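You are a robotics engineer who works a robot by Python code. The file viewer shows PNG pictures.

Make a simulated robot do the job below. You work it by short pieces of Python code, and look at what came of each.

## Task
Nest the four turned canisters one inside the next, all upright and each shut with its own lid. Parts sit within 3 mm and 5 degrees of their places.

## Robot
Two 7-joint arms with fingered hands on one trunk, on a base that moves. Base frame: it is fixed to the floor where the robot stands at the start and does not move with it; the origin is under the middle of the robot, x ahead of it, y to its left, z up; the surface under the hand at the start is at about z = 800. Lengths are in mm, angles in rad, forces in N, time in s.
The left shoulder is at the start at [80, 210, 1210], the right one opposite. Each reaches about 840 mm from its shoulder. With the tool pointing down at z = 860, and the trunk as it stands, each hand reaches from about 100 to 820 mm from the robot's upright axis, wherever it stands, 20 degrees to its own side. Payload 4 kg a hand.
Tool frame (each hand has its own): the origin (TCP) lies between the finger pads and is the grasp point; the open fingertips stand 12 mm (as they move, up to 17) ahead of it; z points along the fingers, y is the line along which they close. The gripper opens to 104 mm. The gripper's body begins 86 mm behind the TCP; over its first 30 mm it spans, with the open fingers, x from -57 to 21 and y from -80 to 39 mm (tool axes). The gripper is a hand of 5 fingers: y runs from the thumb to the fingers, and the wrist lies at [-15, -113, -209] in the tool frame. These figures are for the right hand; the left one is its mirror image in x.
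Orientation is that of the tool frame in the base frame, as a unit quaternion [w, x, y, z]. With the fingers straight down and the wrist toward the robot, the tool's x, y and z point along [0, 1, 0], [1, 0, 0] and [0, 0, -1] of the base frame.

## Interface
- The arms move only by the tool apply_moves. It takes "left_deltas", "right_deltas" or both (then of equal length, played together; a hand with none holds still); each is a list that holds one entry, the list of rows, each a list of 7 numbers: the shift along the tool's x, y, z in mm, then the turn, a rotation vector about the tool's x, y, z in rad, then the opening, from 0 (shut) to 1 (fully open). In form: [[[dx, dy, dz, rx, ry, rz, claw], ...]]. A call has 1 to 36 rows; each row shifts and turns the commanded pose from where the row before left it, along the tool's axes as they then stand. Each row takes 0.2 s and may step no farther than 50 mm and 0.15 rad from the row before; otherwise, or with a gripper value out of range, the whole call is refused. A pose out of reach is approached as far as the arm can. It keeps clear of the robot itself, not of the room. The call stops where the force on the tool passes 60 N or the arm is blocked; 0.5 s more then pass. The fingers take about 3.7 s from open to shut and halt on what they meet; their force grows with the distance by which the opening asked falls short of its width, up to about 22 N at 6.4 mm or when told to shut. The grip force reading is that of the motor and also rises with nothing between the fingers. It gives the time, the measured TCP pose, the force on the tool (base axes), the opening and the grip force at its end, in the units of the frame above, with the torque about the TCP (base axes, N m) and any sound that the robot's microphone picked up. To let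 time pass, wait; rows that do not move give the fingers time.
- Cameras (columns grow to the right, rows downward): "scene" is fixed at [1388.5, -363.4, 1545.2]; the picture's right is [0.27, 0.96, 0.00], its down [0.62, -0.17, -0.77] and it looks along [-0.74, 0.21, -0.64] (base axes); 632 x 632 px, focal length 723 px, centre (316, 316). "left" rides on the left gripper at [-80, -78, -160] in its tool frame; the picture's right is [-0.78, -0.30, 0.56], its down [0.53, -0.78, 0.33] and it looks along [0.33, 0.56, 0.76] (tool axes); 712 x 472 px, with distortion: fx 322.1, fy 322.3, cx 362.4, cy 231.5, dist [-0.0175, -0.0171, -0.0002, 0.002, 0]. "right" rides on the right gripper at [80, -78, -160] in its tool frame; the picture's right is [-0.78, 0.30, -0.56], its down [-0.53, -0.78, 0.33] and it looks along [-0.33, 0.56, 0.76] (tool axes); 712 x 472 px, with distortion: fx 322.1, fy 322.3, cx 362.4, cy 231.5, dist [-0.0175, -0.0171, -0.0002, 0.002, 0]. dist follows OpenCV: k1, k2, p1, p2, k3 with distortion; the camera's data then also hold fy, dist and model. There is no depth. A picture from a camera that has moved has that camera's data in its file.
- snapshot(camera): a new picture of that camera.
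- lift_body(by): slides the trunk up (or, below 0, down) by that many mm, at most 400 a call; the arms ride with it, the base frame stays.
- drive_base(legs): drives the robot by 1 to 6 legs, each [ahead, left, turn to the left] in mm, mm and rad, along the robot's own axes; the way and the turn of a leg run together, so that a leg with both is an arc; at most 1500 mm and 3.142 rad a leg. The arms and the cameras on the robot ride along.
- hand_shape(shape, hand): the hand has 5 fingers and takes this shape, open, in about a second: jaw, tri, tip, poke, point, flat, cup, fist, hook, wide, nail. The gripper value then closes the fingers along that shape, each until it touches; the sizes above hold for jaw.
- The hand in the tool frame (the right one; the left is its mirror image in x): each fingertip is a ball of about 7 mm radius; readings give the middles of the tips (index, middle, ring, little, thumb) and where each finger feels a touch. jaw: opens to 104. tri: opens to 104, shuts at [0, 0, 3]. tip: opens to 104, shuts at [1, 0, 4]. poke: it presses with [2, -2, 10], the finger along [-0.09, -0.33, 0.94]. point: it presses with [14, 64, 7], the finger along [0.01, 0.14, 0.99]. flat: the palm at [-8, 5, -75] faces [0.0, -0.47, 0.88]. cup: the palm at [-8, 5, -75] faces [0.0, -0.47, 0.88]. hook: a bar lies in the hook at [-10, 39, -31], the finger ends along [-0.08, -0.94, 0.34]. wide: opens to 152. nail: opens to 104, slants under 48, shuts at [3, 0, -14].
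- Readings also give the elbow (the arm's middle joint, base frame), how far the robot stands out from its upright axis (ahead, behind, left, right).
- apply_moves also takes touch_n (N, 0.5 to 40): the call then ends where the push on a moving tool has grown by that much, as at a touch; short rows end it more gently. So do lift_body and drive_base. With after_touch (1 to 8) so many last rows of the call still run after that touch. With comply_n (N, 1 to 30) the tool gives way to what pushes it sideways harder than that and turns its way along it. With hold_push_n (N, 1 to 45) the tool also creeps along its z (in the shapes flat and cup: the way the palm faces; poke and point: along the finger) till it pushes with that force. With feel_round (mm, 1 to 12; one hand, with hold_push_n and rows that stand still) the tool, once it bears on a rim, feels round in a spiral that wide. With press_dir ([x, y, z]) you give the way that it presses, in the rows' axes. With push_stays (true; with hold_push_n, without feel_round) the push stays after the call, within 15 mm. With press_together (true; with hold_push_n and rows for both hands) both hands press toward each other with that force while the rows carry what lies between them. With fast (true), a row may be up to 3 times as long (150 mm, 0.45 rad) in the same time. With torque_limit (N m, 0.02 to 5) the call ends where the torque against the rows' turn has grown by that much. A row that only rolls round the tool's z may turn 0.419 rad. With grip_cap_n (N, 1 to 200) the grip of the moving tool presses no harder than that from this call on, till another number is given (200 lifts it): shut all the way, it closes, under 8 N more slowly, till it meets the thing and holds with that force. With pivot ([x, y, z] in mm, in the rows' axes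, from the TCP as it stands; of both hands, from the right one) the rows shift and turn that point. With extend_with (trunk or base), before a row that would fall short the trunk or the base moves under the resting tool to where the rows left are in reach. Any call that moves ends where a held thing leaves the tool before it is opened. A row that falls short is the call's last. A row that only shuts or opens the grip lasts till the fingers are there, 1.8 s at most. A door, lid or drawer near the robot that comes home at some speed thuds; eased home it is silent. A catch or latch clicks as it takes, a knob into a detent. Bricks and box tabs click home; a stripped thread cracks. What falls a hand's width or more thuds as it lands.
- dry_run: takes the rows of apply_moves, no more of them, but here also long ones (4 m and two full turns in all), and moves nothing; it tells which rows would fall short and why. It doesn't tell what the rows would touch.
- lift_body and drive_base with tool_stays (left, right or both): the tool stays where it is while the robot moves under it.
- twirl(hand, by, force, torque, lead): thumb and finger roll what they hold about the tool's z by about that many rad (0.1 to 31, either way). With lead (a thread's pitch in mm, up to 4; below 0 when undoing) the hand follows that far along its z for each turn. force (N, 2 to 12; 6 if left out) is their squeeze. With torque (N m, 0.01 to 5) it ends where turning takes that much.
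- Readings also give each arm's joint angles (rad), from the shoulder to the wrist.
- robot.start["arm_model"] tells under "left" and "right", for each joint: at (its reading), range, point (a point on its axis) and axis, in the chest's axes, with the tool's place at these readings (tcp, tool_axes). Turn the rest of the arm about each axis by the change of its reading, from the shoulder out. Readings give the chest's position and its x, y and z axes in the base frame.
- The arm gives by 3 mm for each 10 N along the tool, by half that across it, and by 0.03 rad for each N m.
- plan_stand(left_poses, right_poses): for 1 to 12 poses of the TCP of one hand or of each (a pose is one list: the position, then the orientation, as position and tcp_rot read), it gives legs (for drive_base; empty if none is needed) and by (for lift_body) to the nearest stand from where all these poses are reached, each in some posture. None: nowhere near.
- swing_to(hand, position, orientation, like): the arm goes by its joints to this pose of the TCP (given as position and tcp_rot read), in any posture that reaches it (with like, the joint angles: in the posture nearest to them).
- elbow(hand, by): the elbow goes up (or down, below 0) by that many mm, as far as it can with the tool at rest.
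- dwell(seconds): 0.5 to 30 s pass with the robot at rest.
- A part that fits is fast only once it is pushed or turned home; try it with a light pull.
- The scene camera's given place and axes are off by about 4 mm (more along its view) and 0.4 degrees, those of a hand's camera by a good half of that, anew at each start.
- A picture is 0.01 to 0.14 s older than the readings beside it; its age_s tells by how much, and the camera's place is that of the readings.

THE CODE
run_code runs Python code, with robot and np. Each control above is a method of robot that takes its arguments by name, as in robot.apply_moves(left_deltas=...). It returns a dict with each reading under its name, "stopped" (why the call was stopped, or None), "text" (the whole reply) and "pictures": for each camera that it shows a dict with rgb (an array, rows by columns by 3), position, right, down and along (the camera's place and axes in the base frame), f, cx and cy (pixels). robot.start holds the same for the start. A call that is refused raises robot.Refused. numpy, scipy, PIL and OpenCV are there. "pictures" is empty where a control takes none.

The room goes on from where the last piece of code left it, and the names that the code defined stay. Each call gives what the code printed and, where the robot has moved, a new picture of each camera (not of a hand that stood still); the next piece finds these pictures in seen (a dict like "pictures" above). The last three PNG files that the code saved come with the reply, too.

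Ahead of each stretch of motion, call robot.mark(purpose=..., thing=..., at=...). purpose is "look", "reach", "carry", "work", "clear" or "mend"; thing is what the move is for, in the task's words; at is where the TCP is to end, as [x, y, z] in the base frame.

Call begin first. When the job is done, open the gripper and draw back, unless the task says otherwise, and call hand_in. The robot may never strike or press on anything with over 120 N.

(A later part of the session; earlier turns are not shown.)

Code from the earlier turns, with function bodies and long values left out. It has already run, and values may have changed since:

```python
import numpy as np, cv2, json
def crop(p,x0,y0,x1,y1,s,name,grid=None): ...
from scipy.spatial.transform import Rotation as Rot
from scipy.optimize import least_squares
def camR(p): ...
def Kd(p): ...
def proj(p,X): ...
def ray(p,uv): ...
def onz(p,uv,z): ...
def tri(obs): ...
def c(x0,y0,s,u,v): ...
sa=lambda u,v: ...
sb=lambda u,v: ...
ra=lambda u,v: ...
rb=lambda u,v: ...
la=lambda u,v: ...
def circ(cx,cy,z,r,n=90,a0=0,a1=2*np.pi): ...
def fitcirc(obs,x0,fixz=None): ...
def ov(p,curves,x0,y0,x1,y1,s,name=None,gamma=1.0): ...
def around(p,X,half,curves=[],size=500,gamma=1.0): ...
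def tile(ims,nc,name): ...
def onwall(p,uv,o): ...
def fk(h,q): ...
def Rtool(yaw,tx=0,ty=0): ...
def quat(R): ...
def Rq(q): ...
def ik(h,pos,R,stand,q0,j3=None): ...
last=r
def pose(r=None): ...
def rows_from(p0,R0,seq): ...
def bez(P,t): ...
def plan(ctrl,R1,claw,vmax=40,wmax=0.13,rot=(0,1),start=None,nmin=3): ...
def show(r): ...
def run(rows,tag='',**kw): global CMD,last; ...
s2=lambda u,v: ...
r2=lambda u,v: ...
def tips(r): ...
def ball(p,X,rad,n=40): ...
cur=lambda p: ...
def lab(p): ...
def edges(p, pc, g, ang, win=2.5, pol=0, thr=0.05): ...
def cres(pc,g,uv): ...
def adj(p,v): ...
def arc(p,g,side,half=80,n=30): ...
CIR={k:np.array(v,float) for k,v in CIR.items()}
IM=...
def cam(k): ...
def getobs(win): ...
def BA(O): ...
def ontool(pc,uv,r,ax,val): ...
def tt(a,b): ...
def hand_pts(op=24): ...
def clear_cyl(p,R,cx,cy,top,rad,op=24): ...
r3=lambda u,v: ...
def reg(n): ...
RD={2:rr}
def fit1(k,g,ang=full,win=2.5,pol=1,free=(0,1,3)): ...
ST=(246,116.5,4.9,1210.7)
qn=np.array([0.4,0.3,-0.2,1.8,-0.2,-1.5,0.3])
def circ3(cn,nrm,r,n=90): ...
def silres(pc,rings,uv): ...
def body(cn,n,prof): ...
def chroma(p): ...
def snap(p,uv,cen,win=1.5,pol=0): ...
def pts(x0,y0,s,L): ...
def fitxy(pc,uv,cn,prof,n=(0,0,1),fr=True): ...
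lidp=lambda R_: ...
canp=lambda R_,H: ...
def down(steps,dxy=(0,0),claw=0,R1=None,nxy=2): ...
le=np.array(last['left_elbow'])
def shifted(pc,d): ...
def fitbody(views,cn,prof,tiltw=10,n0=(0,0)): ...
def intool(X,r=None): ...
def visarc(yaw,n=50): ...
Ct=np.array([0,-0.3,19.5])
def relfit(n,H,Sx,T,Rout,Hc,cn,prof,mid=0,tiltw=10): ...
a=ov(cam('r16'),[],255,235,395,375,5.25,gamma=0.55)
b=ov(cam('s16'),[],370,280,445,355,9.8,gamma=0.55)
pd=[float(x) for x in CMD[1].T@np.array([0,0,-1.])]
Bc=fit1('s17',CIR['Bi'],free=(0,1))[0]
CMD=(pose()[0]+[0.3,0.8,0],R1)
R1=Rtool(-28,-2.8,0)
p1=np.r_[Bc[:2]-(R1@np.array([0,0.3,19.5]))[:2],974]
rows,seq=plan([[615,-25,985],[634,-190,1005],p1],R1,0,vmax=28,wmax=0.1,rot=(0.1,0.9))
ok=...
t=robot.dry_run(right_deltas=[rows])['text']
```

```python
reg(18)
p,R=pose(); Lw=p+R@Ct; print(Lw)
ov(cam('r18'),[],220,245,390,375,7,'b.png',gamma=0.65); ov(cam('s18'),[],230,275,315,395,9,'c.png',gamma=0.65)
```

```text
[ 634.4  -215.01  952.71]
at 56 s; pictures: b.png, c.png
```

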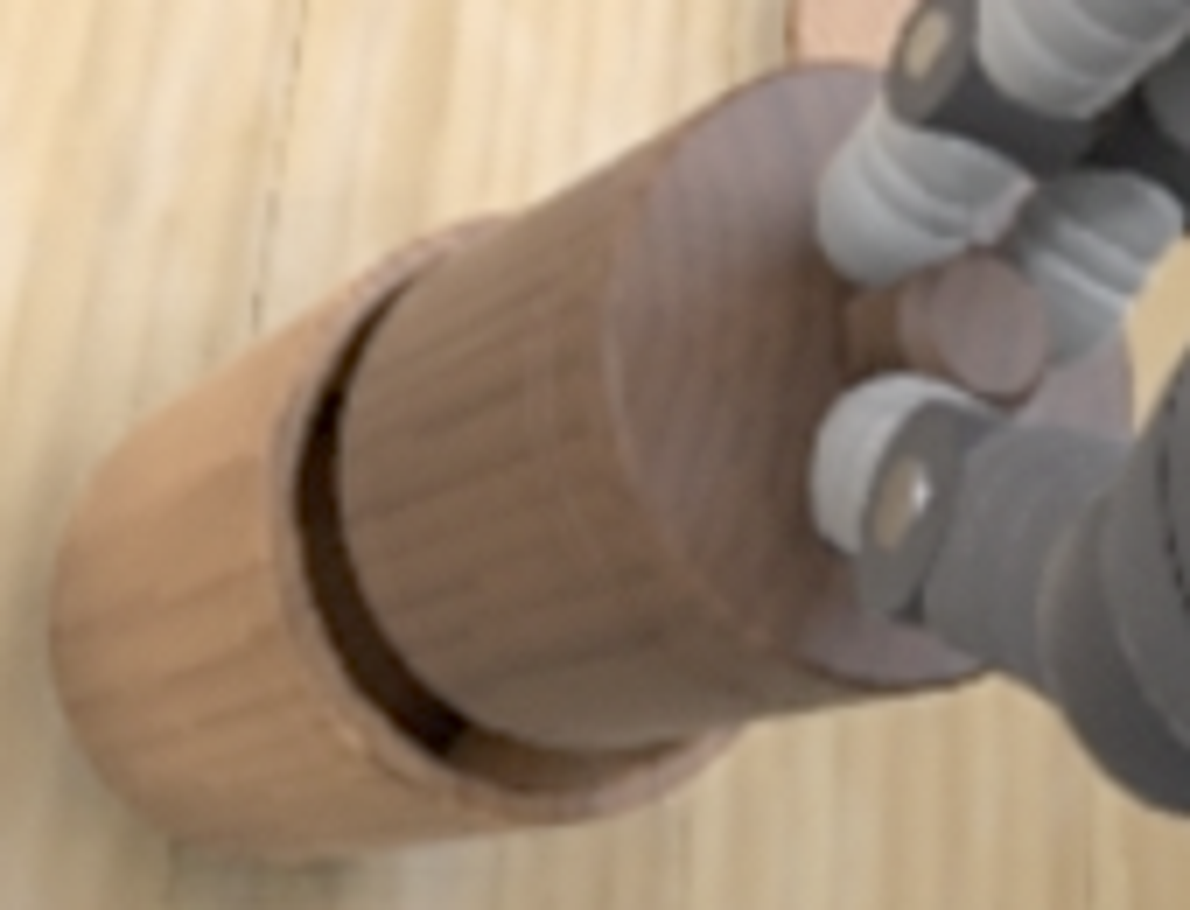

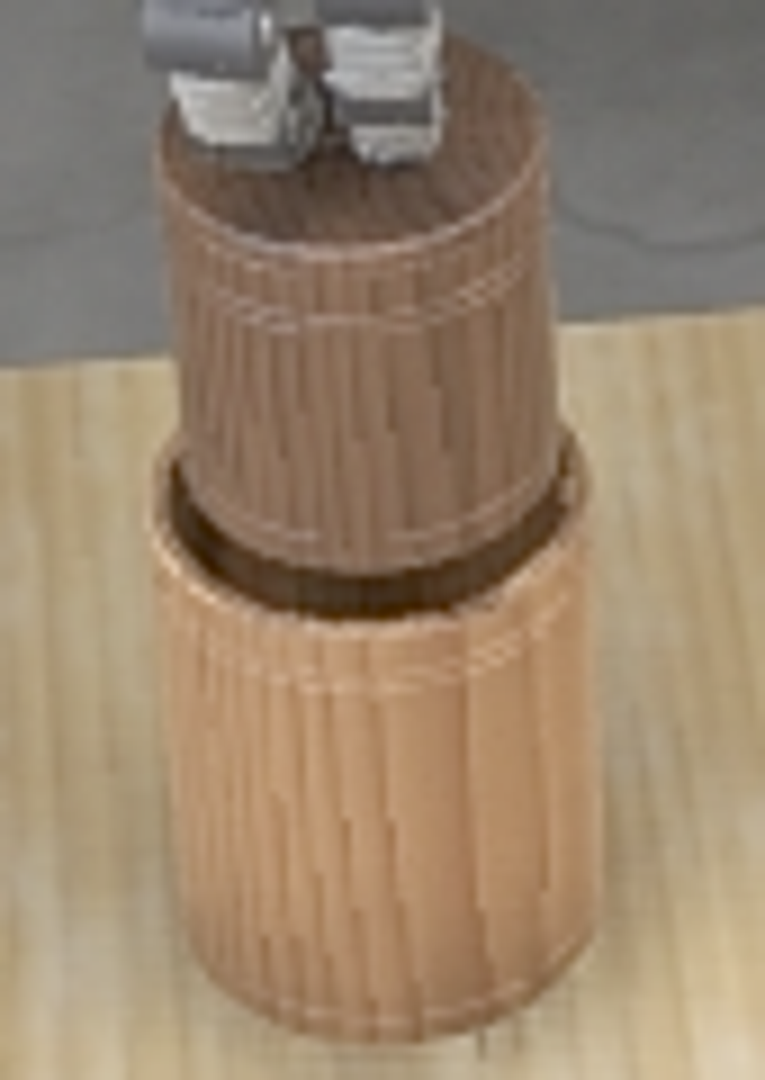

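```python
H={'held':pts(220,245,7,[(337,480),(355,585),(400,668),(470,725),(580,755),(660,743),(352,375),(400,290),(560,188),(680,122),(760,77),(830,62),(800,710),(930,692),(1133,390)]),
   'rim':pts(220,245,7,[(297,510),(318,615),(365,695),(430,753),(530,793),(600,783),(310,420),(350,340)]),
   'out':pts(220,245,7,[(50,610),(75,705),(150,810),(450,836),(600,818),(690,778),(85,490),(200,380),(320,300),(440,230)])}
Sx={'held':pts(230,275,9,[(200,520),(260,560),(360,577),(460,558),(530,515),(560,390),(555,280),(550,140),(515,65),(157,140),(168,280),(180,410)]),
   'rim':pts(230,275,9,[(170,510),(200,570),(270,608),(360,620),(470,603),(540,555)]),
   'out':pts(230,275,9,[(153,510),(165,700),(183,900),(220,990),(300,1035),(390,1046),(490,1022),(570,965),(602,860),(598,680),(592,490)])}
o=relfit(18,H,Sx,Bc,34.2,89.5,Lw-[0,0,60],canp(28.7,61)+[(62,27.7)],mid=30)
```

```text
r18 rim (array([ 634.53, -216.16,    0.  ]), 0.44)
r18 out (array([ 635.3 , -216.79,    0.26]), 0.29)
r18 held (array([ 636.36, -216.46,    0.48]), 0.81)
s18 rim (array([ 634.14, -215.  ,    0.  ]), 0.09)
s18 out (array([ 634.26, -214.13,   -0.28]), 0.29)
s18 held (array([ 634.6 , -214.1 ,    0.09]), 0.2)
offset [1.63 1.17 8.39] tilt (array([-0.44, -1.8 ]), np.float64(0.37), 0.4)
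at 56 s; pictures: none, as the robot has not moved
```

```python
CMD=(pose()[0],R1)
R1=Rot.from_euler('x',-0.7,degrees=True).as_matrix()@R1
robot.mark(purpose='carry',thing='second smallest canister, shut',at=[633,-215,883])
r=run(down([1.5,2,2.5,2.5,3,3,4]+[5]*11+[4,3,2.5,2]+[1.2]*9,(-1.1,0),R1=R1),'C in B',touch_n=2.5)
```

```text
time: 62.0
right_position: [632.6, -215.5, 883.8]
right_tcp_rot: [0.023, 0.855, 0.517, 0.007]
right_wrist_force: [0.7, 0.0, -0.5]
right_torque: [-0.03, 0.01, 0.01]
right_gripper_width: 7.0
right_finger_force: 12.5
right_shape: tri
right_fingertips: [[7.7, 9.2, 4.9], [-9.4, 9.6, 3.3], [-24.8, -4.6, -65.6], [-37.3, -6.1, -70.9], [-0.7, -11.6, 2.8]]
right_touch: [[4.6, 6.2, 4.5], [-7.1, 6.8, 3.7], -, -, [-1.1, -6.9, 2.4]]
right_joint angles: [0.761, -0.136, -0.215, 2.241, -0.045, -1.414, -0.002]
right_elbow: [295.2, -53.3, 915.0]
right joints allow a turn about the tool's z of: [1.047, -4.189]
chest position: [250.4, 115.1, 1210.7]
stopped in row 29 (right hand): the force on the tool changed by as much as was asked; the commanded pose now lies on the row's line, as far along as the tool got
meas-cmd [-0.2 -0.8  7.4] [0.16 0.43 0.3 ] stopped stopped in row 29 (right hand): the force on the tool changed by as much as was asked; the commanded pose now lies on the row's line, as far along as the tool got
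at 62 s; pictures: scene, right
```

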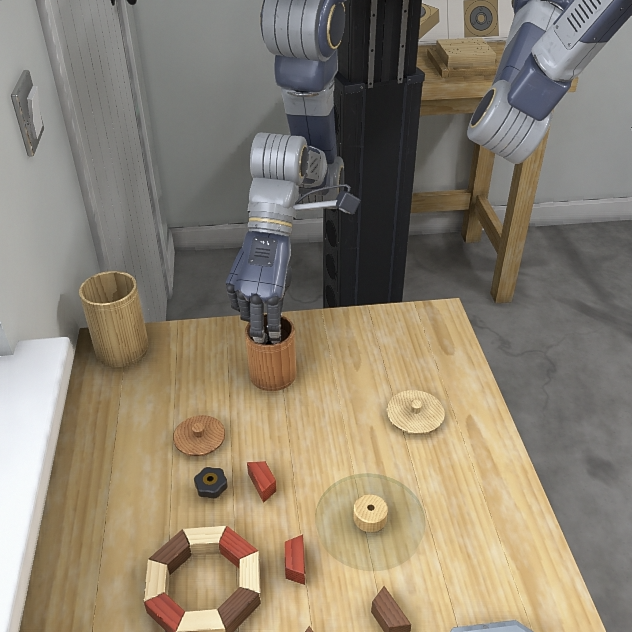

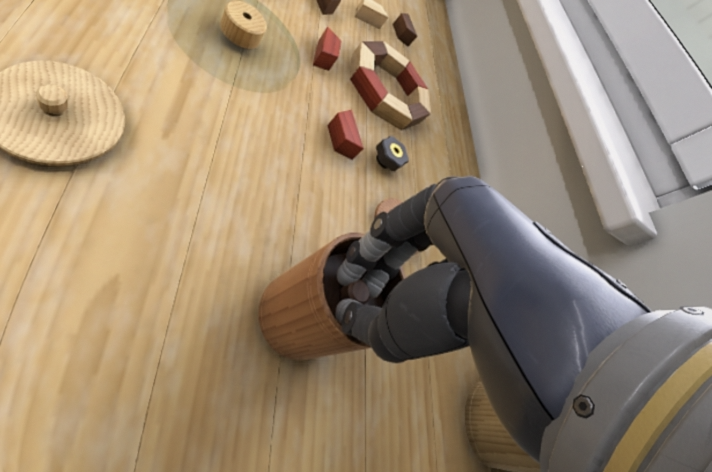

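```python
reg(19)
cv=[circ(*Bc)]
a=ov(cam('r19'),cv,300,220,420,360,6,gamma=0.6); b=ov(cam('s19'),cv,240,295,300,365,12,gamma=0.6)
tile([a,b],2,'a.png')
cr=cam('r19')
print(ontool(cam('r18'),pts(220,245,7,[(925,45)]),RD[18],0,15),ontool(cam('r18'),pts(220,245,7,[(898,500)]),RD[18],0,6))
print(intool(Bc), fit1('s19',CIR['lB'],free=(0,1)),fit1('s0',CIR['lB'],free=(0,1)))
```

```text
[[15.   21.26 -2.  ]] [[  6.   -18.53  -7.99]]
[ 1.76  1.48 -1.73] (array([ 724.32, -338.33,  801.78,   35.35]), 54, np.float64(0.2737519237556146)) (array([ 724.37, -338.28,  801.78,   35.35]), 54, np.float64(0.290300648053982))
at 62 s; pictures: a.png
```

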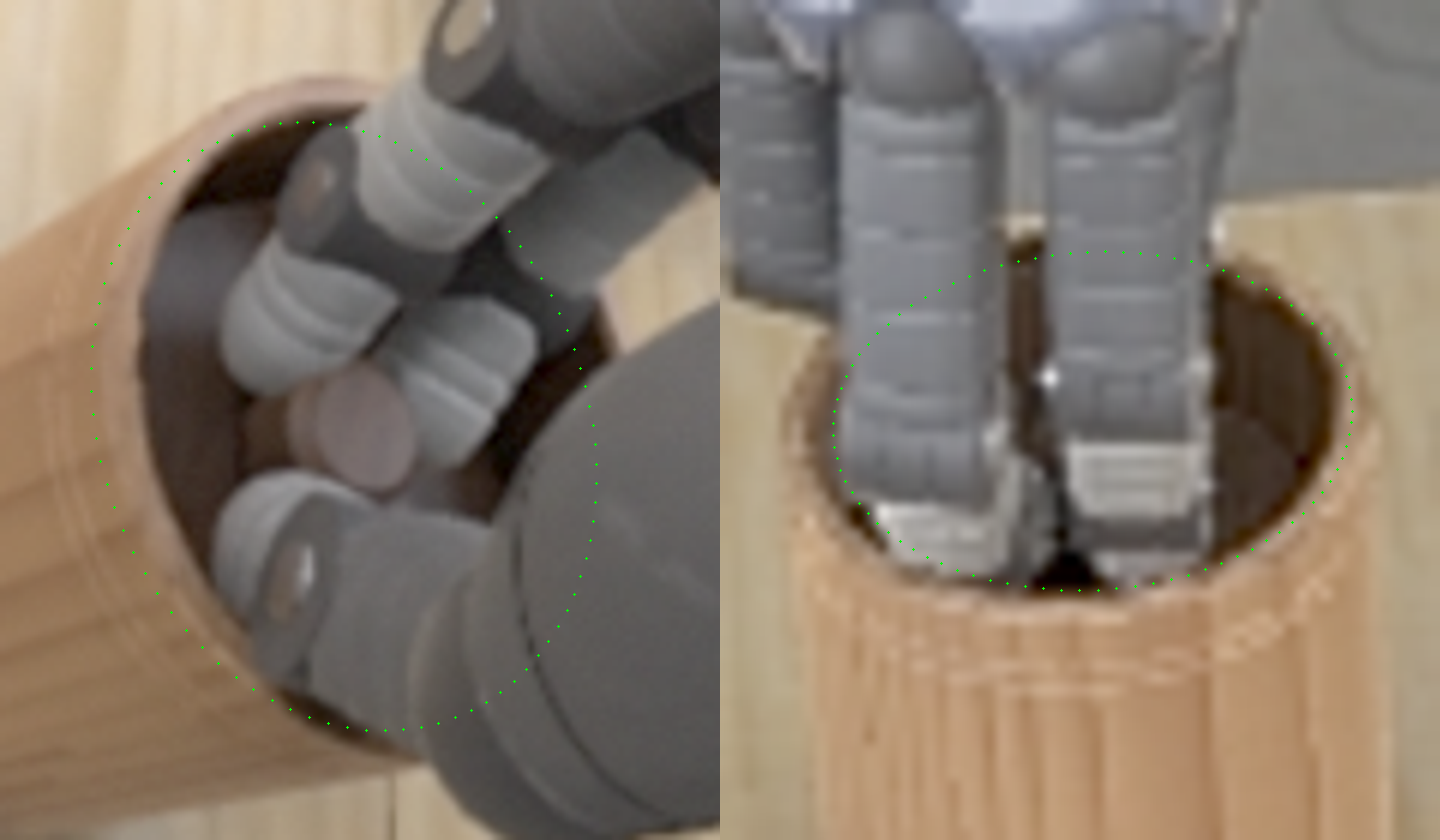

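```python
CMD=(pose()[0],R1)
robot.mark(purpose='clear',thing='second smallest canister, shut',at=[632.6,-215.5,918])
rows=down([-3,-3,-1.5,-1,-3,-6,-9,-9],claw=0.16); rows[0][6]=0
r=run(rows,'release C')
```

```text
time: 64.0
right_position: [632.7, -215.3, 916.7]
right_tcp_rot: [0.023, 0.855, 0.517, 0.007]
right_wrist_force: [-0.1, -0.8, 0.0]
right_torque: [0.02, -0.01, -0.02]
right_gripper_width: 15.0
right_finger_force: 0.2
right_shape: tri
right_fingertips: [[9.0, 15.0, 3.6], [-8.4, 15.1, 3.9], [-24.1, -6.9, -55.9], [-36.9, -7.1, -62.9], [0.5, -17.5, 3.2]]
right_joint angles: [0.75, -0.023, -0.22, 2.302, -0.037, -1.585, 0.019]
right_elbow: [322.5, -74.3, 907.7]
right joints allow a turn about the tool's z of: [0.873, -4.189]
chest position: [250.6, 115.0, 1210.7]
meas-cmd [ 0.1  0.2 -2.6] [0.16 0.43 0.3 ] stopped None
at 64 s; pictures: scene, right
```

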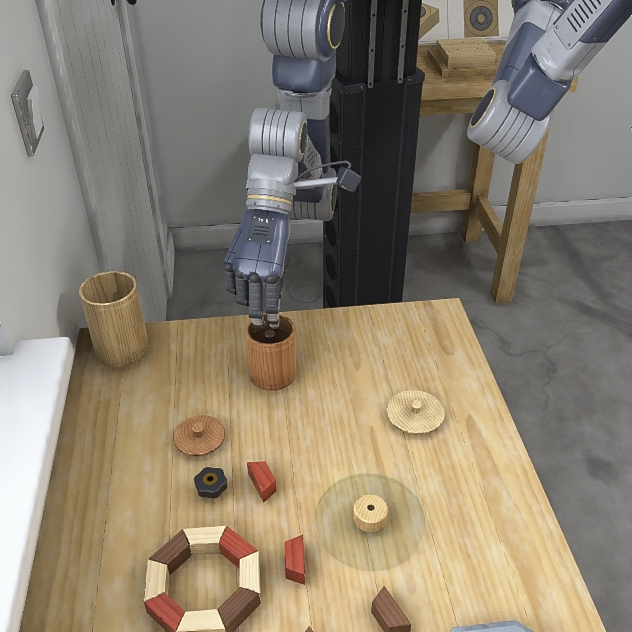

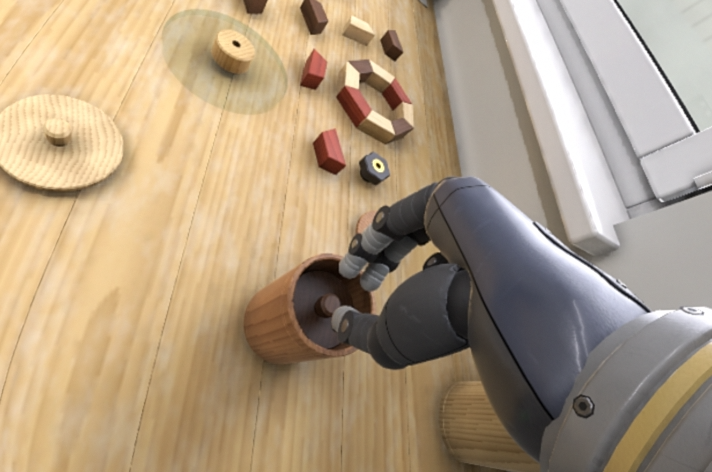

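```python
reg(20)
Bc=fit1('s20',Bc,free=(0,1))[0]; Bh=fit1('r20',Bc,win=4,free=(0,1))[0]; print(Bc,Bh)
a=ov(cam('r20'),[circ(*Bh),circ(Bh[0],Bh[1],878,7,30)],270,235,390,375,6,gamma=0.6); b=ov(cam('s20'),[circ(*Bc),circ(Bc[0],Bc[1],878,7,30)],240,295,300,365,12,gamma=0.6)
tile([a,b],2,'a.png')
CMD=(pose()[0],R1)
R1=Rtool(-32,-3,0); kn=np.array([724.35,-338.3,817]); pg=kn-R1@np.array([0.5,1,4])
rows,seq=plan([[660,-255,930],[722,-336,915],pg+[0,0,19]],R1,0.22,vmax=30)
cl=[round(clear_cyl(p,R,Bc[0],Bc[1],886,34.5,22)) for p,R,_ in seq]; print(cl)
t=robot.dry_run(right_deltas=[rows])['text'];print(t,len(rows))
if t.startswith('every row') and min(cl)>10:
    robot.mark(purpose='reach',thing='lid of the second largest canister',at=[float(x) for x in pg])
    r=run(rows,'hover lB')
```

```text
[ 633.08 -215.37  885.58   30.22] [ 633.95 -216.54  885.58   30.22]
[21, 24, 23, 31, 46, 61, 68, 69, 70]
every row is in reach
right fingertips at the last pose, as now bent (base frame): [[741.0, -337.0, 837.0], [731.0, -352.0, 837.0], [702.0, -353.0, 896.0], [695.0, -363.0, 903.0], [709.0, -328.0, 837.0]] 9
time: 66.1
right_position: [722.7, -335.0, 840.5]
right_tcp_rot: [0.019, 0.873, 0.486, 0.011]
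right_wrist_force: [0.2, -0.3, 0.7]
right_torque: [0.02, 0.0, -0.01]
right_gripper_width: 21.3
right_finger_force: 0.1
right_shape: tri
right_fingertips: [[8.8, 18.8, 4.5], [-8.6, 19.5, 4.0], [-25.3, -7.3, -54.2], [-36.0, -8.6, -62.9], [0.9, -19.0, 2.4]]
right_joint angles: [0.822, 0.258, -0.11, 1.696, 0.075, -1.26, -0.061]
right_elbow: [388.1, -128.0, 916.9]
right joints allow a turn about the tool's z of: [3.142, -3.142]
chest position: [251.3, 114.8, 1210.9]
meas-cmd [-0.36  3.08  0.56] [0.29 0.39 0.21] stopped None
at 66 s; pictures: scene, right, a.png
```

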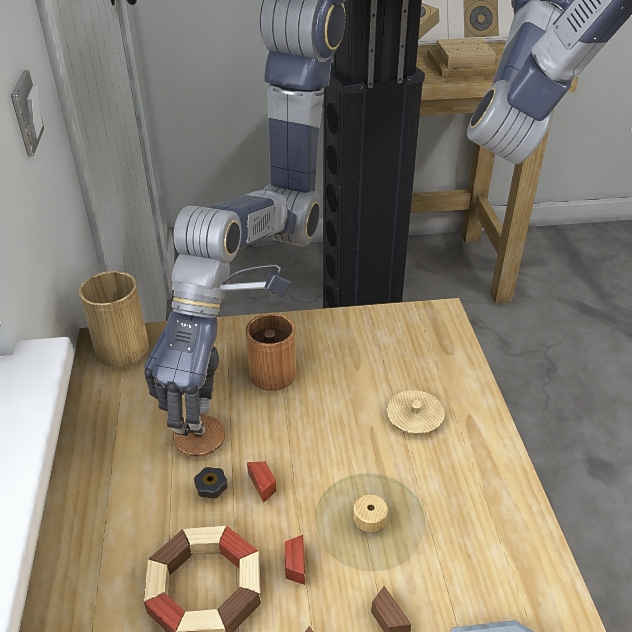

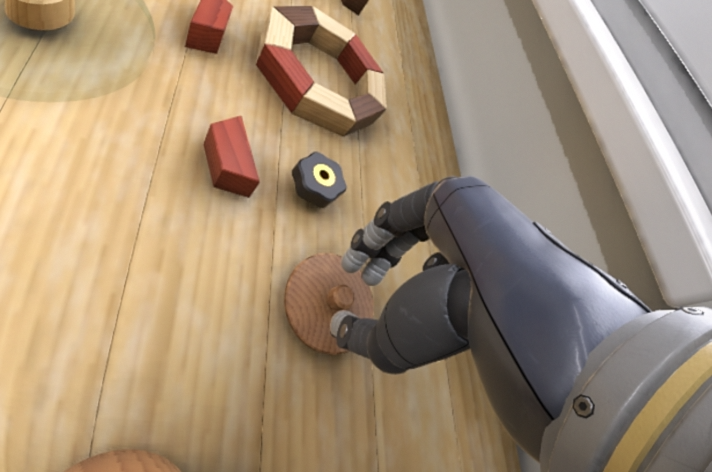

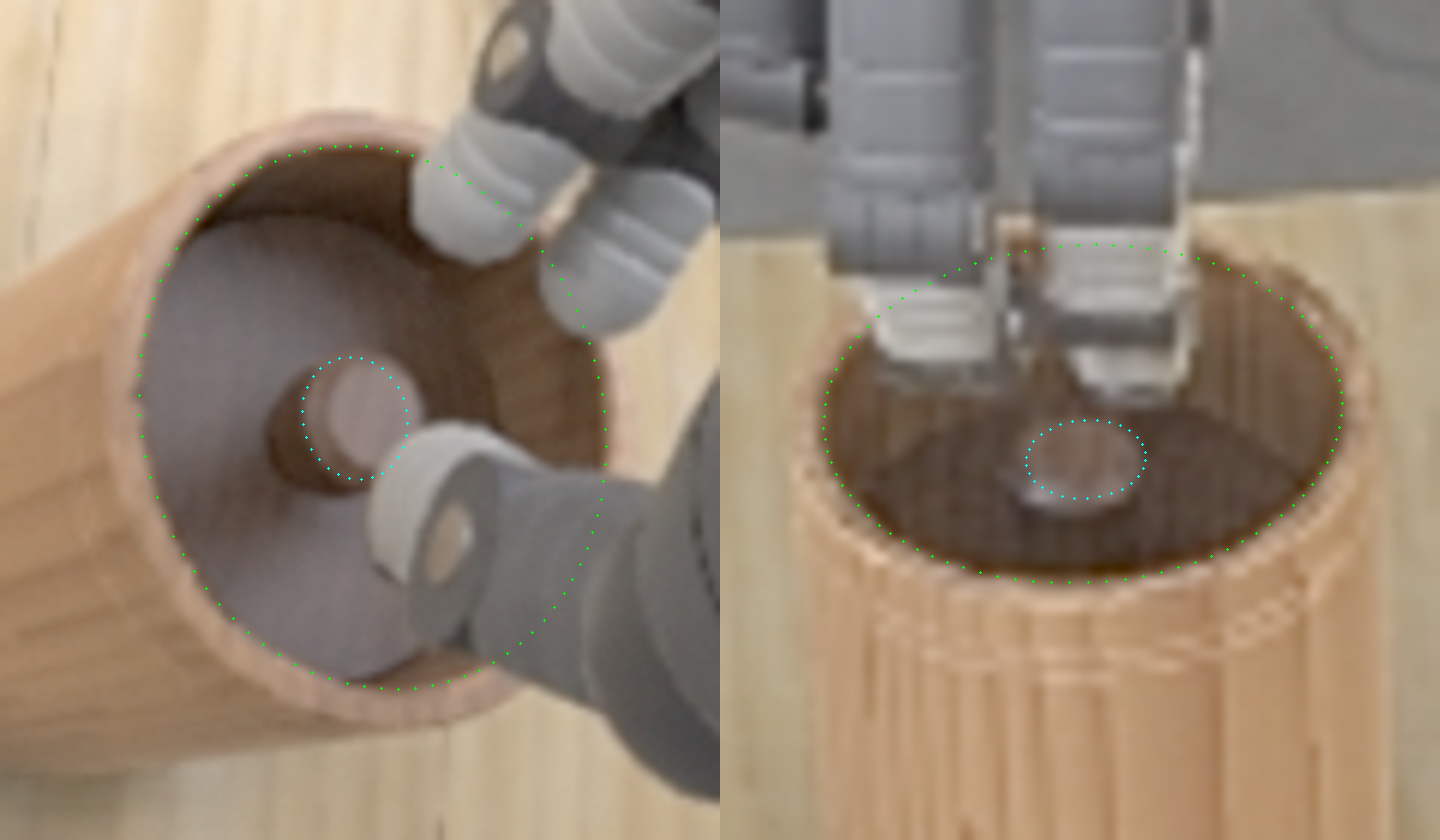

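```python
reg(21)
def fitlid(k,g,ang,Rl,im=None,pol=0,win=4):
    im=im or IM[k][1]; g=np.array(g,float); pc=cam(k)
    for w in (win,2,1.5):
        uv=edges(im,pc,g,ang,w,pol,thr=0.02)
        s=least_squares(lambda x:cres(pc,[x[0],x[1],g[2],x[2]],uv),g[[0,1,3]],loss='cauchy',f_scale=0.4); g[[0,1,3]]=s.x
    return g,len(uv),np.median(np.abs(s.fun))
f=fitlid('r21',CIR['lB'],np.radians(-32+np.r_[np.linspace(20,200,60),np.linspace(-75,-45,10)]),34.2,im=chroma(IM['r21'][1]),pol=1); print(f,intool(f[0]))
g=f[0]; cr=cam('r21')
ov(cr,[circ(*g),circ(g[0],g[1],818,7,30)],275,235,405,365,7,'a.png',gamma=0.8)
```

```text
(array([ 725.06, -339.75,  801.78,   35.35]), 69, np.float64(0.2188992491641096)) [-2.82  2.8  38.88]
at 66 s; pictures: a.png
```

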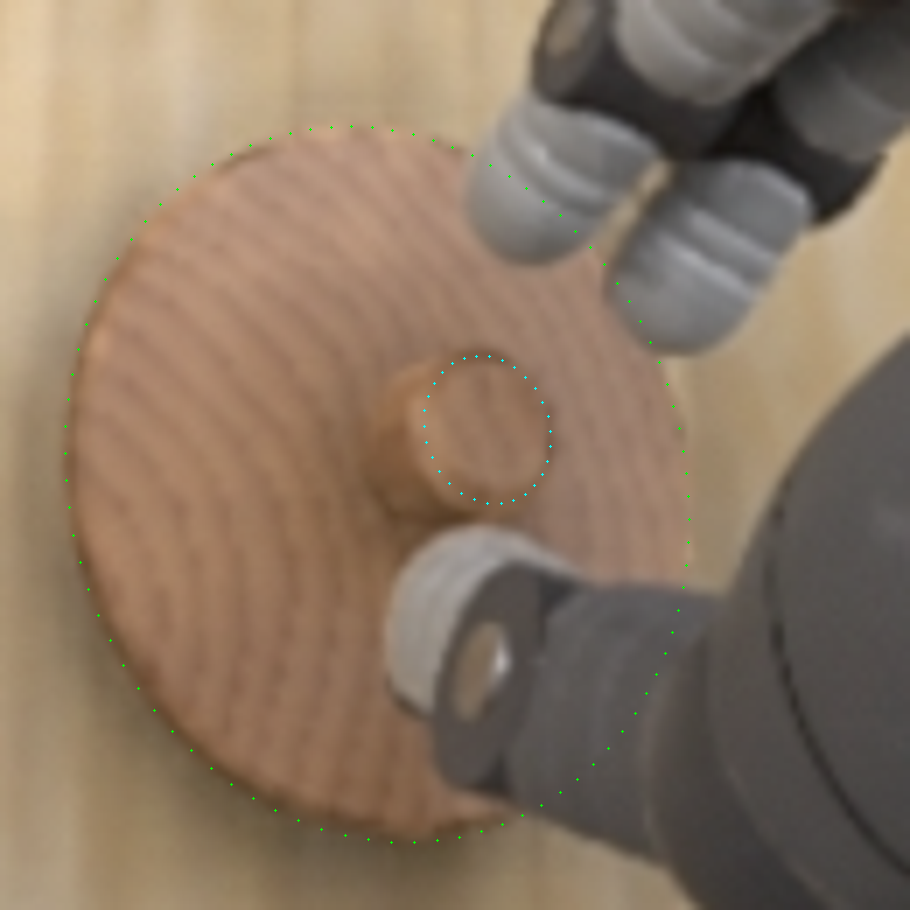

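```python
CMD=(pose()[0],R1)
d=R1@(intool(f[0])-np.array([0.2,-0.2,19.9])); print(d)
robot.mark(purpose='reach',thing='lid of the second largest canister',at=[float(x) for x in CMD[0]+d])
st=np.array([2,3.5,5,4,2.5,1.2,0.8]); st*=-d[2]/st.sum()
r=run(down(st,d[:2],claw=0.22),'down lB',touch_n=2)
```

```text
[  1.78  -4.68 -18.8 ]
time: 68.2
right_position: [724.5, -340.9, 822.5]
right_tcp_rot: [0.019, 0.874, 0.486, 0.013]
right_wrist_force: [-1.0, -0.3, 0.5]
right_torque: [0.02, 0.03, 0.0]
right_gripper_width: 21.4
right_finger_force: 0.0
right_shape: tri
right_fingertips: [[8.8, 18.8, 4.5], [-8.6, 19.5, 4.0], [-25.3, -7.3, -54.2], [-36.0, -8.6, -62.9], [0.9, -19.0, 2.4]]
right_touch: [-, -, -, -, [3.2, -22.2, 12.4]]
right_joint angles: [0.824, 0.246, -0.105, 1.642, 0.079, -1.197, -0.077]
right_elbow: [382.8, -125.6, 915.9]
right joints allow a turn about the tool's z of: [3.142, -3.142]
chest position: [251.3, 114.8, 1210.9]
stopped in row 7 (right hand): the force on the tool changed by as much as was asked; the commanded pose now lies on the row's line, as far along as the tool got
meas-cmd [ 0.02 -1.22  0.8 ] [0.4  0.19 0.16] stopped stopped in row 7 (right hand): the force on the tool changed by as much as was asked; the commanded pose now lies on the row's line, as far along as the tool got
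at 68 s; pictures: scene, right
```

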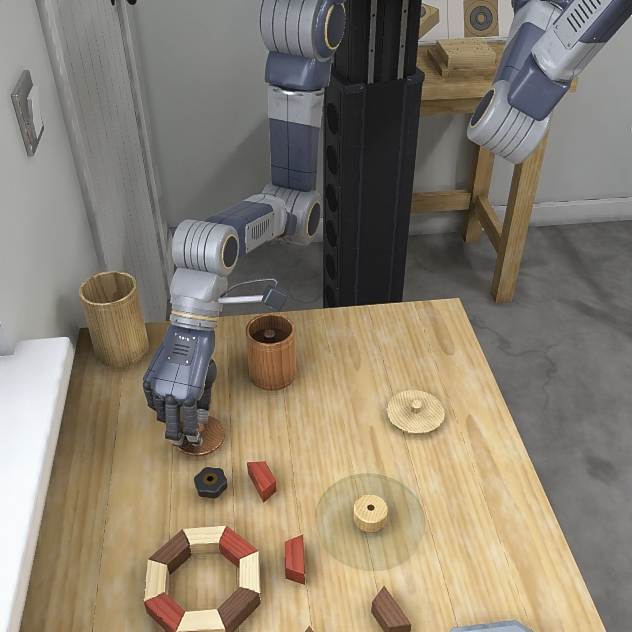

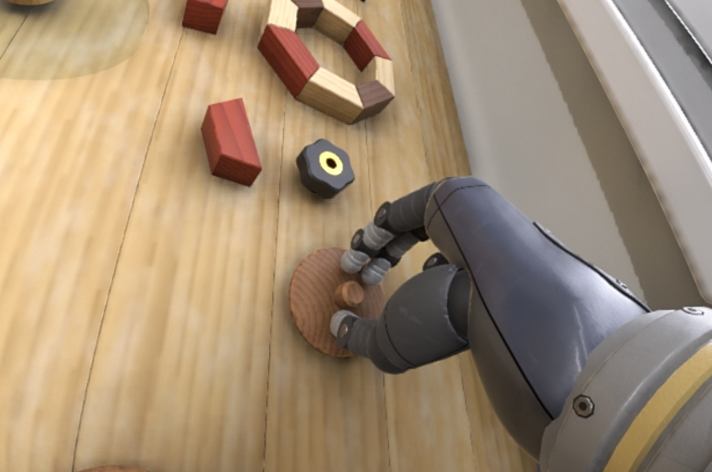

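```python
reg(22)
for z in (802,804):
    g0=g.copy();g0[2]=z
    f=fitlid('r22',g0,np.radians(-32+np.r_[np.linspace(25,190,60),np.linspace(-85,-55,10)]),34.2,im=chroma(IM['r22'][1]),pol=1); print(f,intool(f[0]))
a=ov(cam('r22'),[],300,240,400,340,7,gamma=0.8); b=ov(cam('r14'),[],300,240,400,340,7,gamma=0.55)
tile([a,b],2,'a.png')
T=tips(last);cs=cam('s22')
ov(cs,[ball(cs,T[0],7),ball(cs,T[1],7),circ(724.35,-338.3,818,7,30)],155,395,235,465,11,'b.png',gamma=0.7)
```

```text
(array([ 724.79, -339.99,  802.  ,   35.11]), 68, np.float64(0.19553717982533664)) [ 0.84 -1.18 20.47]
(array([ 724.46, -338.71,  804.  ,   34.72]), 68, np.float64(0.19537343010436303)) [ 1.76 -2.04 18.43]
at 68 s; pictures: a.png, b.png
```

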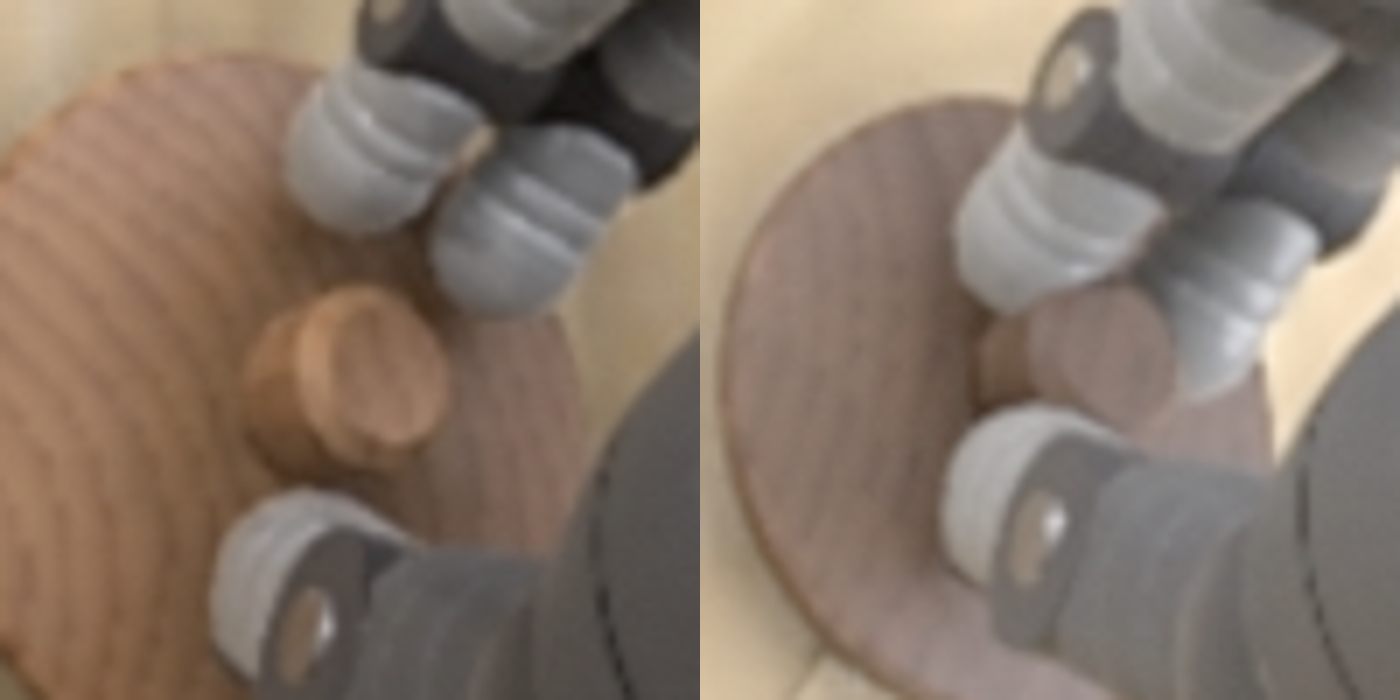

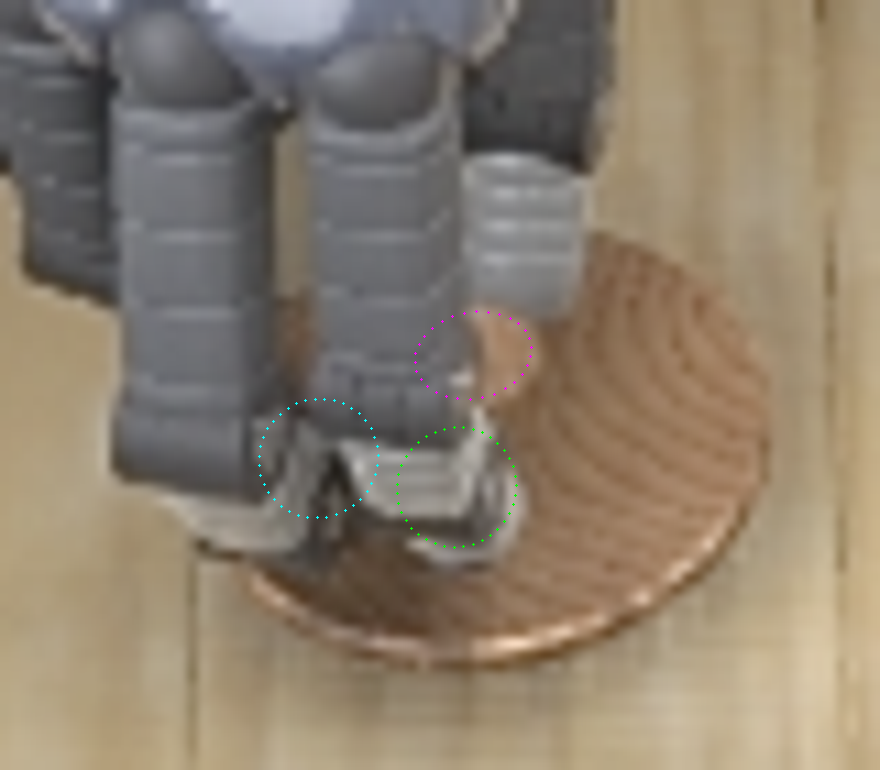

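```python
CMD=(pose()[0],R1)
robot.mark(purpose='reach',thing='lid of the second largest canister',at=[724,-339.4,822.3])
r=run([[1.0,-1.2,0,0,0,0,0.17],[0,0,0,0,0,0,0],[0,0,0,0,0,0,0]],'grip lB',grip_cap_n=14)
```

```text
time: 69.5
right_position: [725.3, -340.3, 822.2]
right_tcp_rot: [0.019, 0.874, 0.486, 0.013]
right_wrist_force: [0.7, 0.6, 0.3]
right_mean force: [0.3, 0.11, 0.11]
right_torque: [-0.01, 0.0, 0.0]
right_gripper_width: 14.9
right_finger_force: 13.6
right_shape: tri
right_fingertips: [[7.8, 13.6, 3.3], [-8.5, 12.0, 2.3], [-25.2, -7.2, -62.3], [-36.0, -7.5, -68.1], [0.6, -8.8, 1.7]]
right_touch: [[5.0, 10.7, 2.7], [-6.2, 8.0, 2.3], -, -, [0.5, -4.4, 1.2]]
right_joint angles: [0.824, 0.243, -0.105, 1.646, 0.079, -1.196, -0.073]
right_elbow: [384.6, -124.7, 916.8]
right joints allow a turn about the tool's z of: [3.142, -3.142]
chest position: [251.3, 114.8, 1210.9]
meas-cmd [ 1.29 -0.88 -0.24] [0.4  0.19 0.16] stopped None
at 69 s; pictures: scene, right
```

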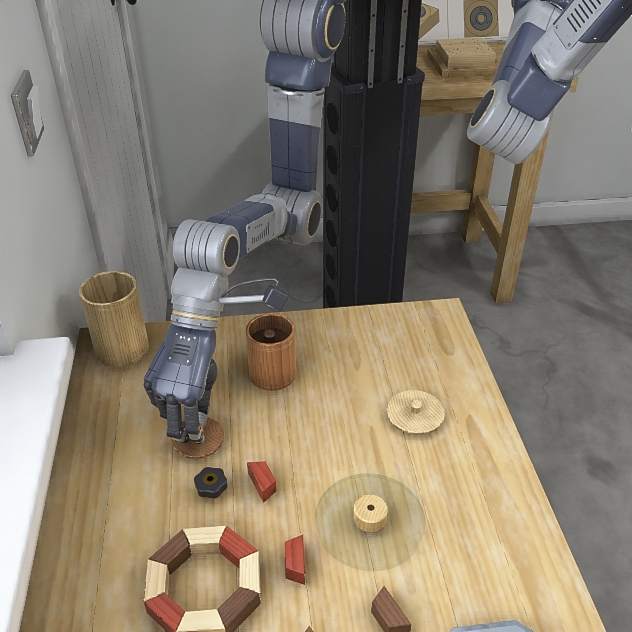

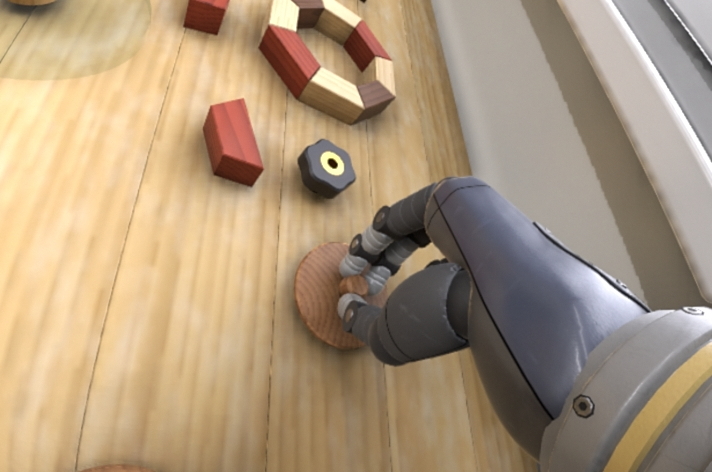

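```python
reg(23)
f=fitlid('r23',g+[3,-3,0,0],np.radians(-32+np.linspace(25,170,60)),34.2,im=chroma(IM['r23'][1]),pol=1); print(f,intool(f[0]))
Bc=fit1('s23',Bc,free=(0,1))[0]; print(Bc)
Ct=np.array([0.3,3.3,20])
CMD=(np.array([724.7,-339.9,822.2]),R1)
R1=Rtool(-45,-2.9,0); p1=np.r_[Bc[:2]-(R1@Ct)[:2]+[-0.5,0],919]
rows,seq=plan([[722,-336,925],[640,-225,950],p1],R1,0,vmax=30)
ok=True
for p,R,_ in seq:
    d=np.hypot(*(p[:2]-Bc[:2]))-69; print(p.round(),round(d),round(p[2]-26-886),round(clear_cyl(p,R,Bc[0],Bc[1],886,34.5,14)))
    if d<15 and p[2]-26-886<6: ok=False
t=robot.dry_run(right_deltas=[rows])['text'];print(t)
if t.startswith('every row') and ok:
    robot.mark(purpose='carry',thing='lid of the second largest canister',at=[float(p1[0]),float(p1[1]),907.])
    r=run(rows,'lB over B')
```

```text
(array([ 728.89, -343.89,  801.78,   35.25]), 60, np.float64(0.19778919251517774)) [-1.24  4.   20.62]
[ 633.32 -215.14  885.58   30.22]
[ 724. -340.  828.] 85 -84 73
[ 723. -337.  845.] 82 -67 70
[ 716. -328.  872.] 71 -40 64
[ 705. -313.  894.] 52 -18 54
[ 691. -295.  911.] 29 -1 43
[ 676. -273.  924.] 3 12 33
[ 659. -251.  930.] -25 18 34
[ 641. -228.  930.] -54 18 33
[ 632. -215.  923.] -68 11 26
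[ 630. -212.  919.] -64 7 22
every row is in reach
right fingertips at the last pose, as now bent (base frame): [[645.0, -217.0, 916.0], [632.0, -227.0, 918.0], [605.0, -223.0, 982.0], [597.0, -230.0, 987.0], [623.0, -206.0, 918.0]]
time: 72.0
right_position: [628.8, -211.9, 919.9]
right_tcp_rot: [0.024, 0.922, 0.386, 0.009]
right_wrist_force: [0.2, 0.4, 0.6]
right_torque: [0.02, 0.01, 0.02]
right_gripper_width: 14.8
right_finger_force: 13.9
right_shape: tri
right_fingertips: [[7.8, 13.6, 3.3], [-8.5, 12.0, 2.3], [-25.9, -4.2, -66.1], [-37.1, -5.5, -69.5], [0.6, -8.8, 1.7]]
right_touch: [[4.9, 11.0, 2.8], [-6.2, 8.5, 2.0], -, -, [1.1, -2.9, 2.2]]
right_joint angles: [0.581, -0.014, -0.241, 2.302, -0.333, -1.656, 0.386]
right_elbow: [323.7, -79.2, 911.9]
right joints allow a turn about the tool's z of: [0.524, -1.396]
chest position: [251.0, 115.2, 1210.9]
meas-cmd [-0.76  0.41  0.9 ] [-0.1   0.05  0.43] stopped None
at 72 s; pictures: scene, right
```

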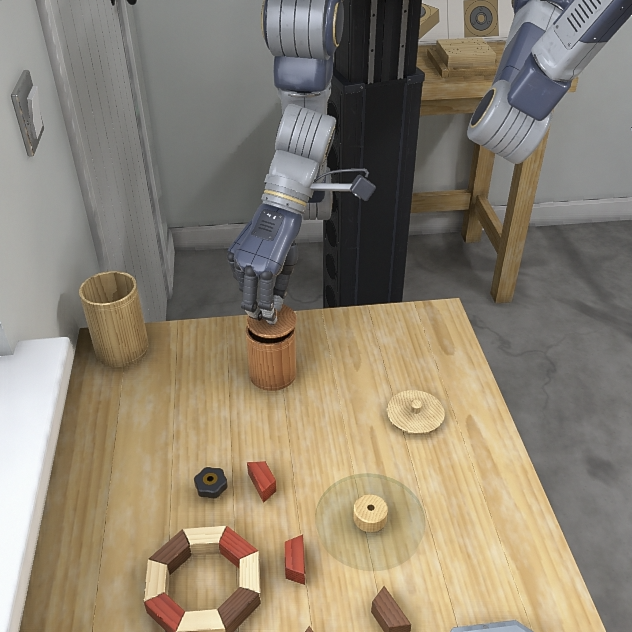

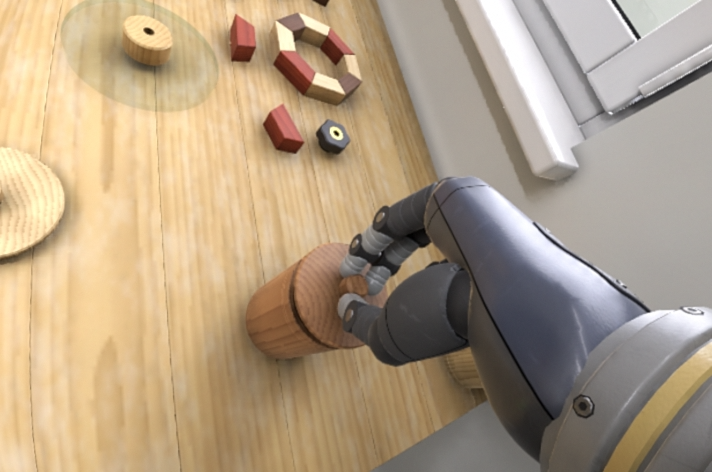

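```python
reg(24)
p,R=pose(); Lw=p+R@Ct; print(Lw)
ov(cam('r24'),[],235,235,395,370,7,'b.png',gamma=0.9); ov(cam('s24'),[],235,295,310,395,10,'c.png',gamma=0.8)
```

```text
[ 632.06 -214.75  900.09]
at 72 s; pictures: b.png, c.png
```

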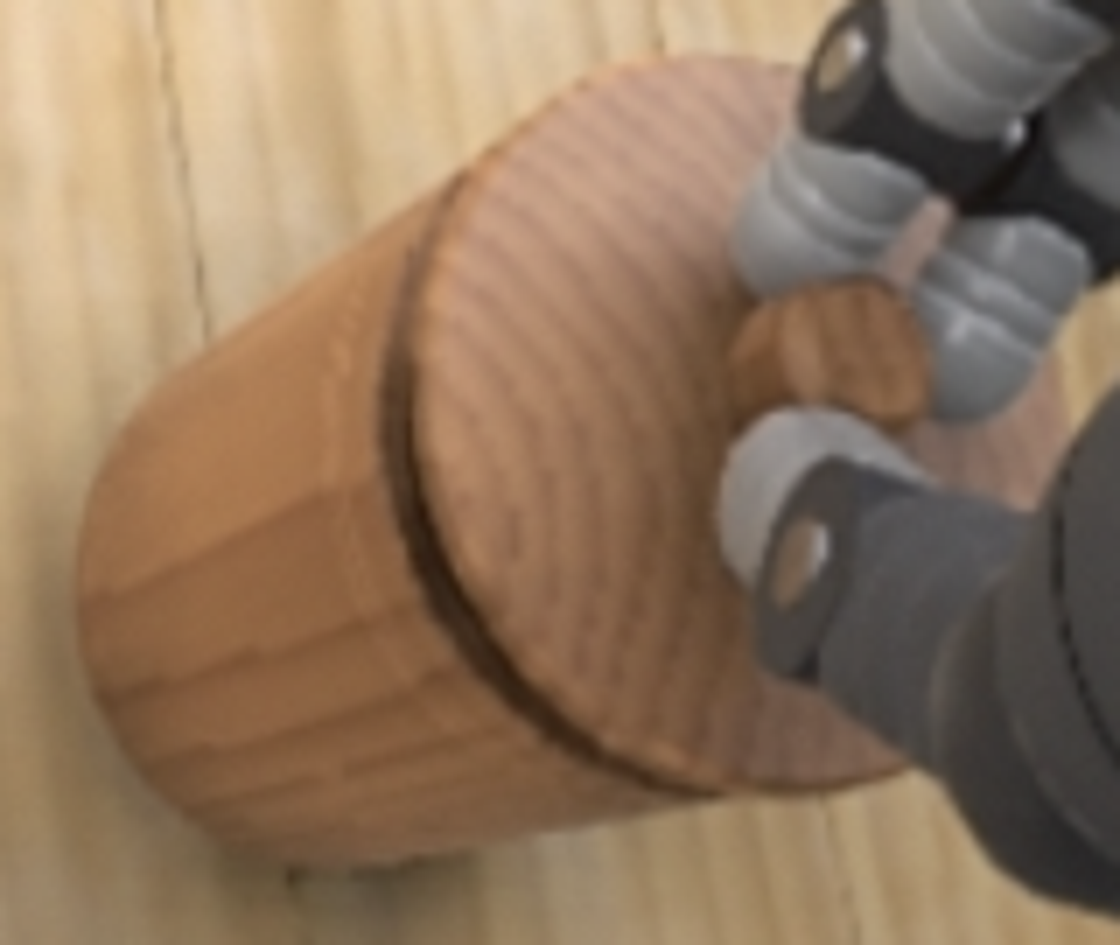

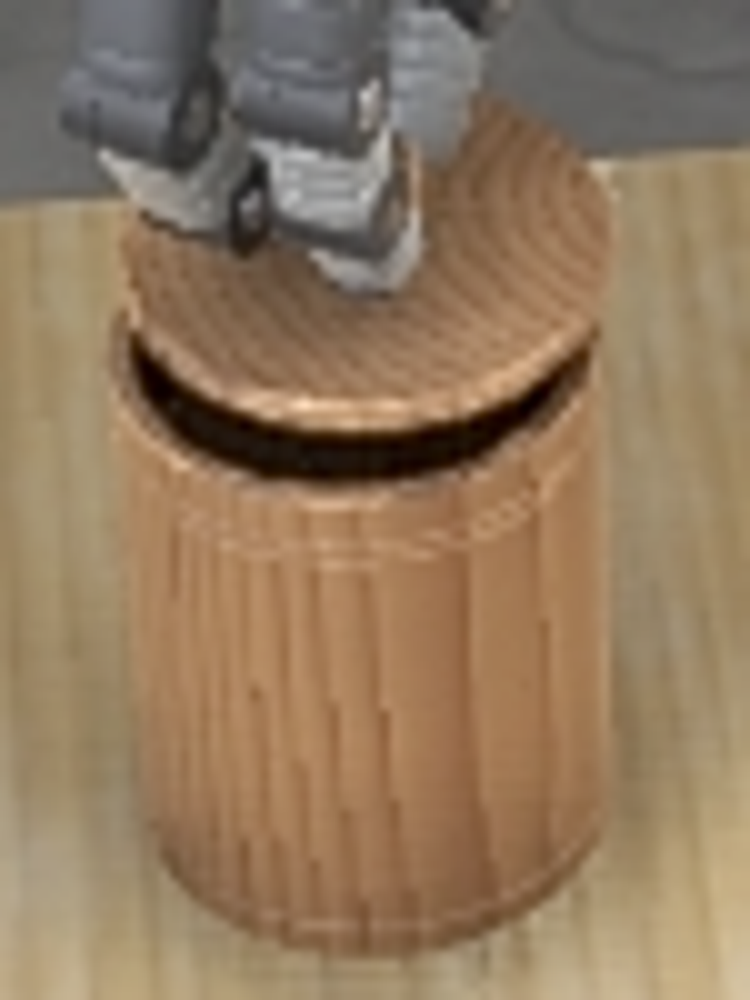

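```python
H={'held':pts(235,235,7,[(412,400),(428,510),(470,605),(535,690),(615,755),(700,787),(790,796),(880,783),(418,310),(480,160),(570,88),(690,54),(780,64),(1066,410)]),
   'rim':pts(235,235,7,[(381,430),(400,540),(445,635),(510,710),(590,767),(670,795),(388,345)]),
   'out':pts(235,235,7,[(77,590),(100,705),(170,808),(290,868),(440,856),(600,822),(100,465),(180,372),(300,288),(400,215)])}
Sx={'held':pts(235,295,10,[(122,260),(160,365),(240,412),(350,432),(470,414),(555,370),(616,240),(590,165),(520,105)]),
   'rim':pts(235,295,10,[(133,375),(175,430),(250,468),(350,482),(460,465),(535,425)]),
   'out':pts(235,295,10,[(111,380),(122,560),(138,780),(180,890),(270,943),(370,957),(480,933),(570,875),(610,780),(607,600),(602,420)])}
o=relfit(24,H,Sx,Bc,34.2,89.5,Lw,lidp(34.2))
```

```text
r24 rim (array([ 632.15, -214.4 ,    0.  ]), 1.03)
r24 out (array([ 633.64, -217.84,    0.25]), 0.16)
r24 held (array([ 633.1 , -216.32,    0.66]), 0.5)
s24 rim (array([ 632.79, -215.43,    0.  ]), 0.11)
s24 out (array([ 632.19, -215.71,    0.27]), 0.5)
s24 held (array([ 632.76, -212.1 ,    0.4 ]), 0.49)
offset [ 0.29  1.62 17.04] tilt (array([3.28, 0.15]), np.float64(0.39), 0.63)
at 72 s; pictures: none, as the robot has not moved
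```

```python
H2={k:v for k,v in H.items() if k!='rim'}
o=relfit(24,H2,Sx,Bc,34.2,89.5,Lw,lidp(34.2))
nn=[np.radians(o[1][0]),np.radians(o[1][1]),1]
cv=body(o[0],nn,[(-2,34.2),(1.5,34.2)])+[circ(*Bc),circ(Bc[0],Bc[1],Bc[2],34.2)]
a=ov(shifted(cam('r24'),Bc[:2]-np.array([633.64,-217.84])),cv,275,230,400,365,6,gamma=0.9); b=ov(shifted(cam('s24'),Bc[:2]-np.array([632.5,-215.55])),cv,240,295,302,362,12.1,gamma=0.8)
tile([a,b],2,'a.png')
```

```text
r24 out (array([ 633.64, -217.84,    0.25]), 0.16)
r24 held (array([ 633.1 , -216.32,    0.66]), 0.5)
s24 rim (array([ 632.79, -215.43,    0.  ]), 0.11)
s24 out (array([ 632.19, -215.71,    0.27]), 0.5)
s24 held (array([ 632.76, -212.1 ,    0.4 ]), 0.49)
offset [-0.47  2.37 15.75] tilt (array([2.68, 0.34]), np.float64(0.57), 0.5)
at 72 s; pictures: a.png
```

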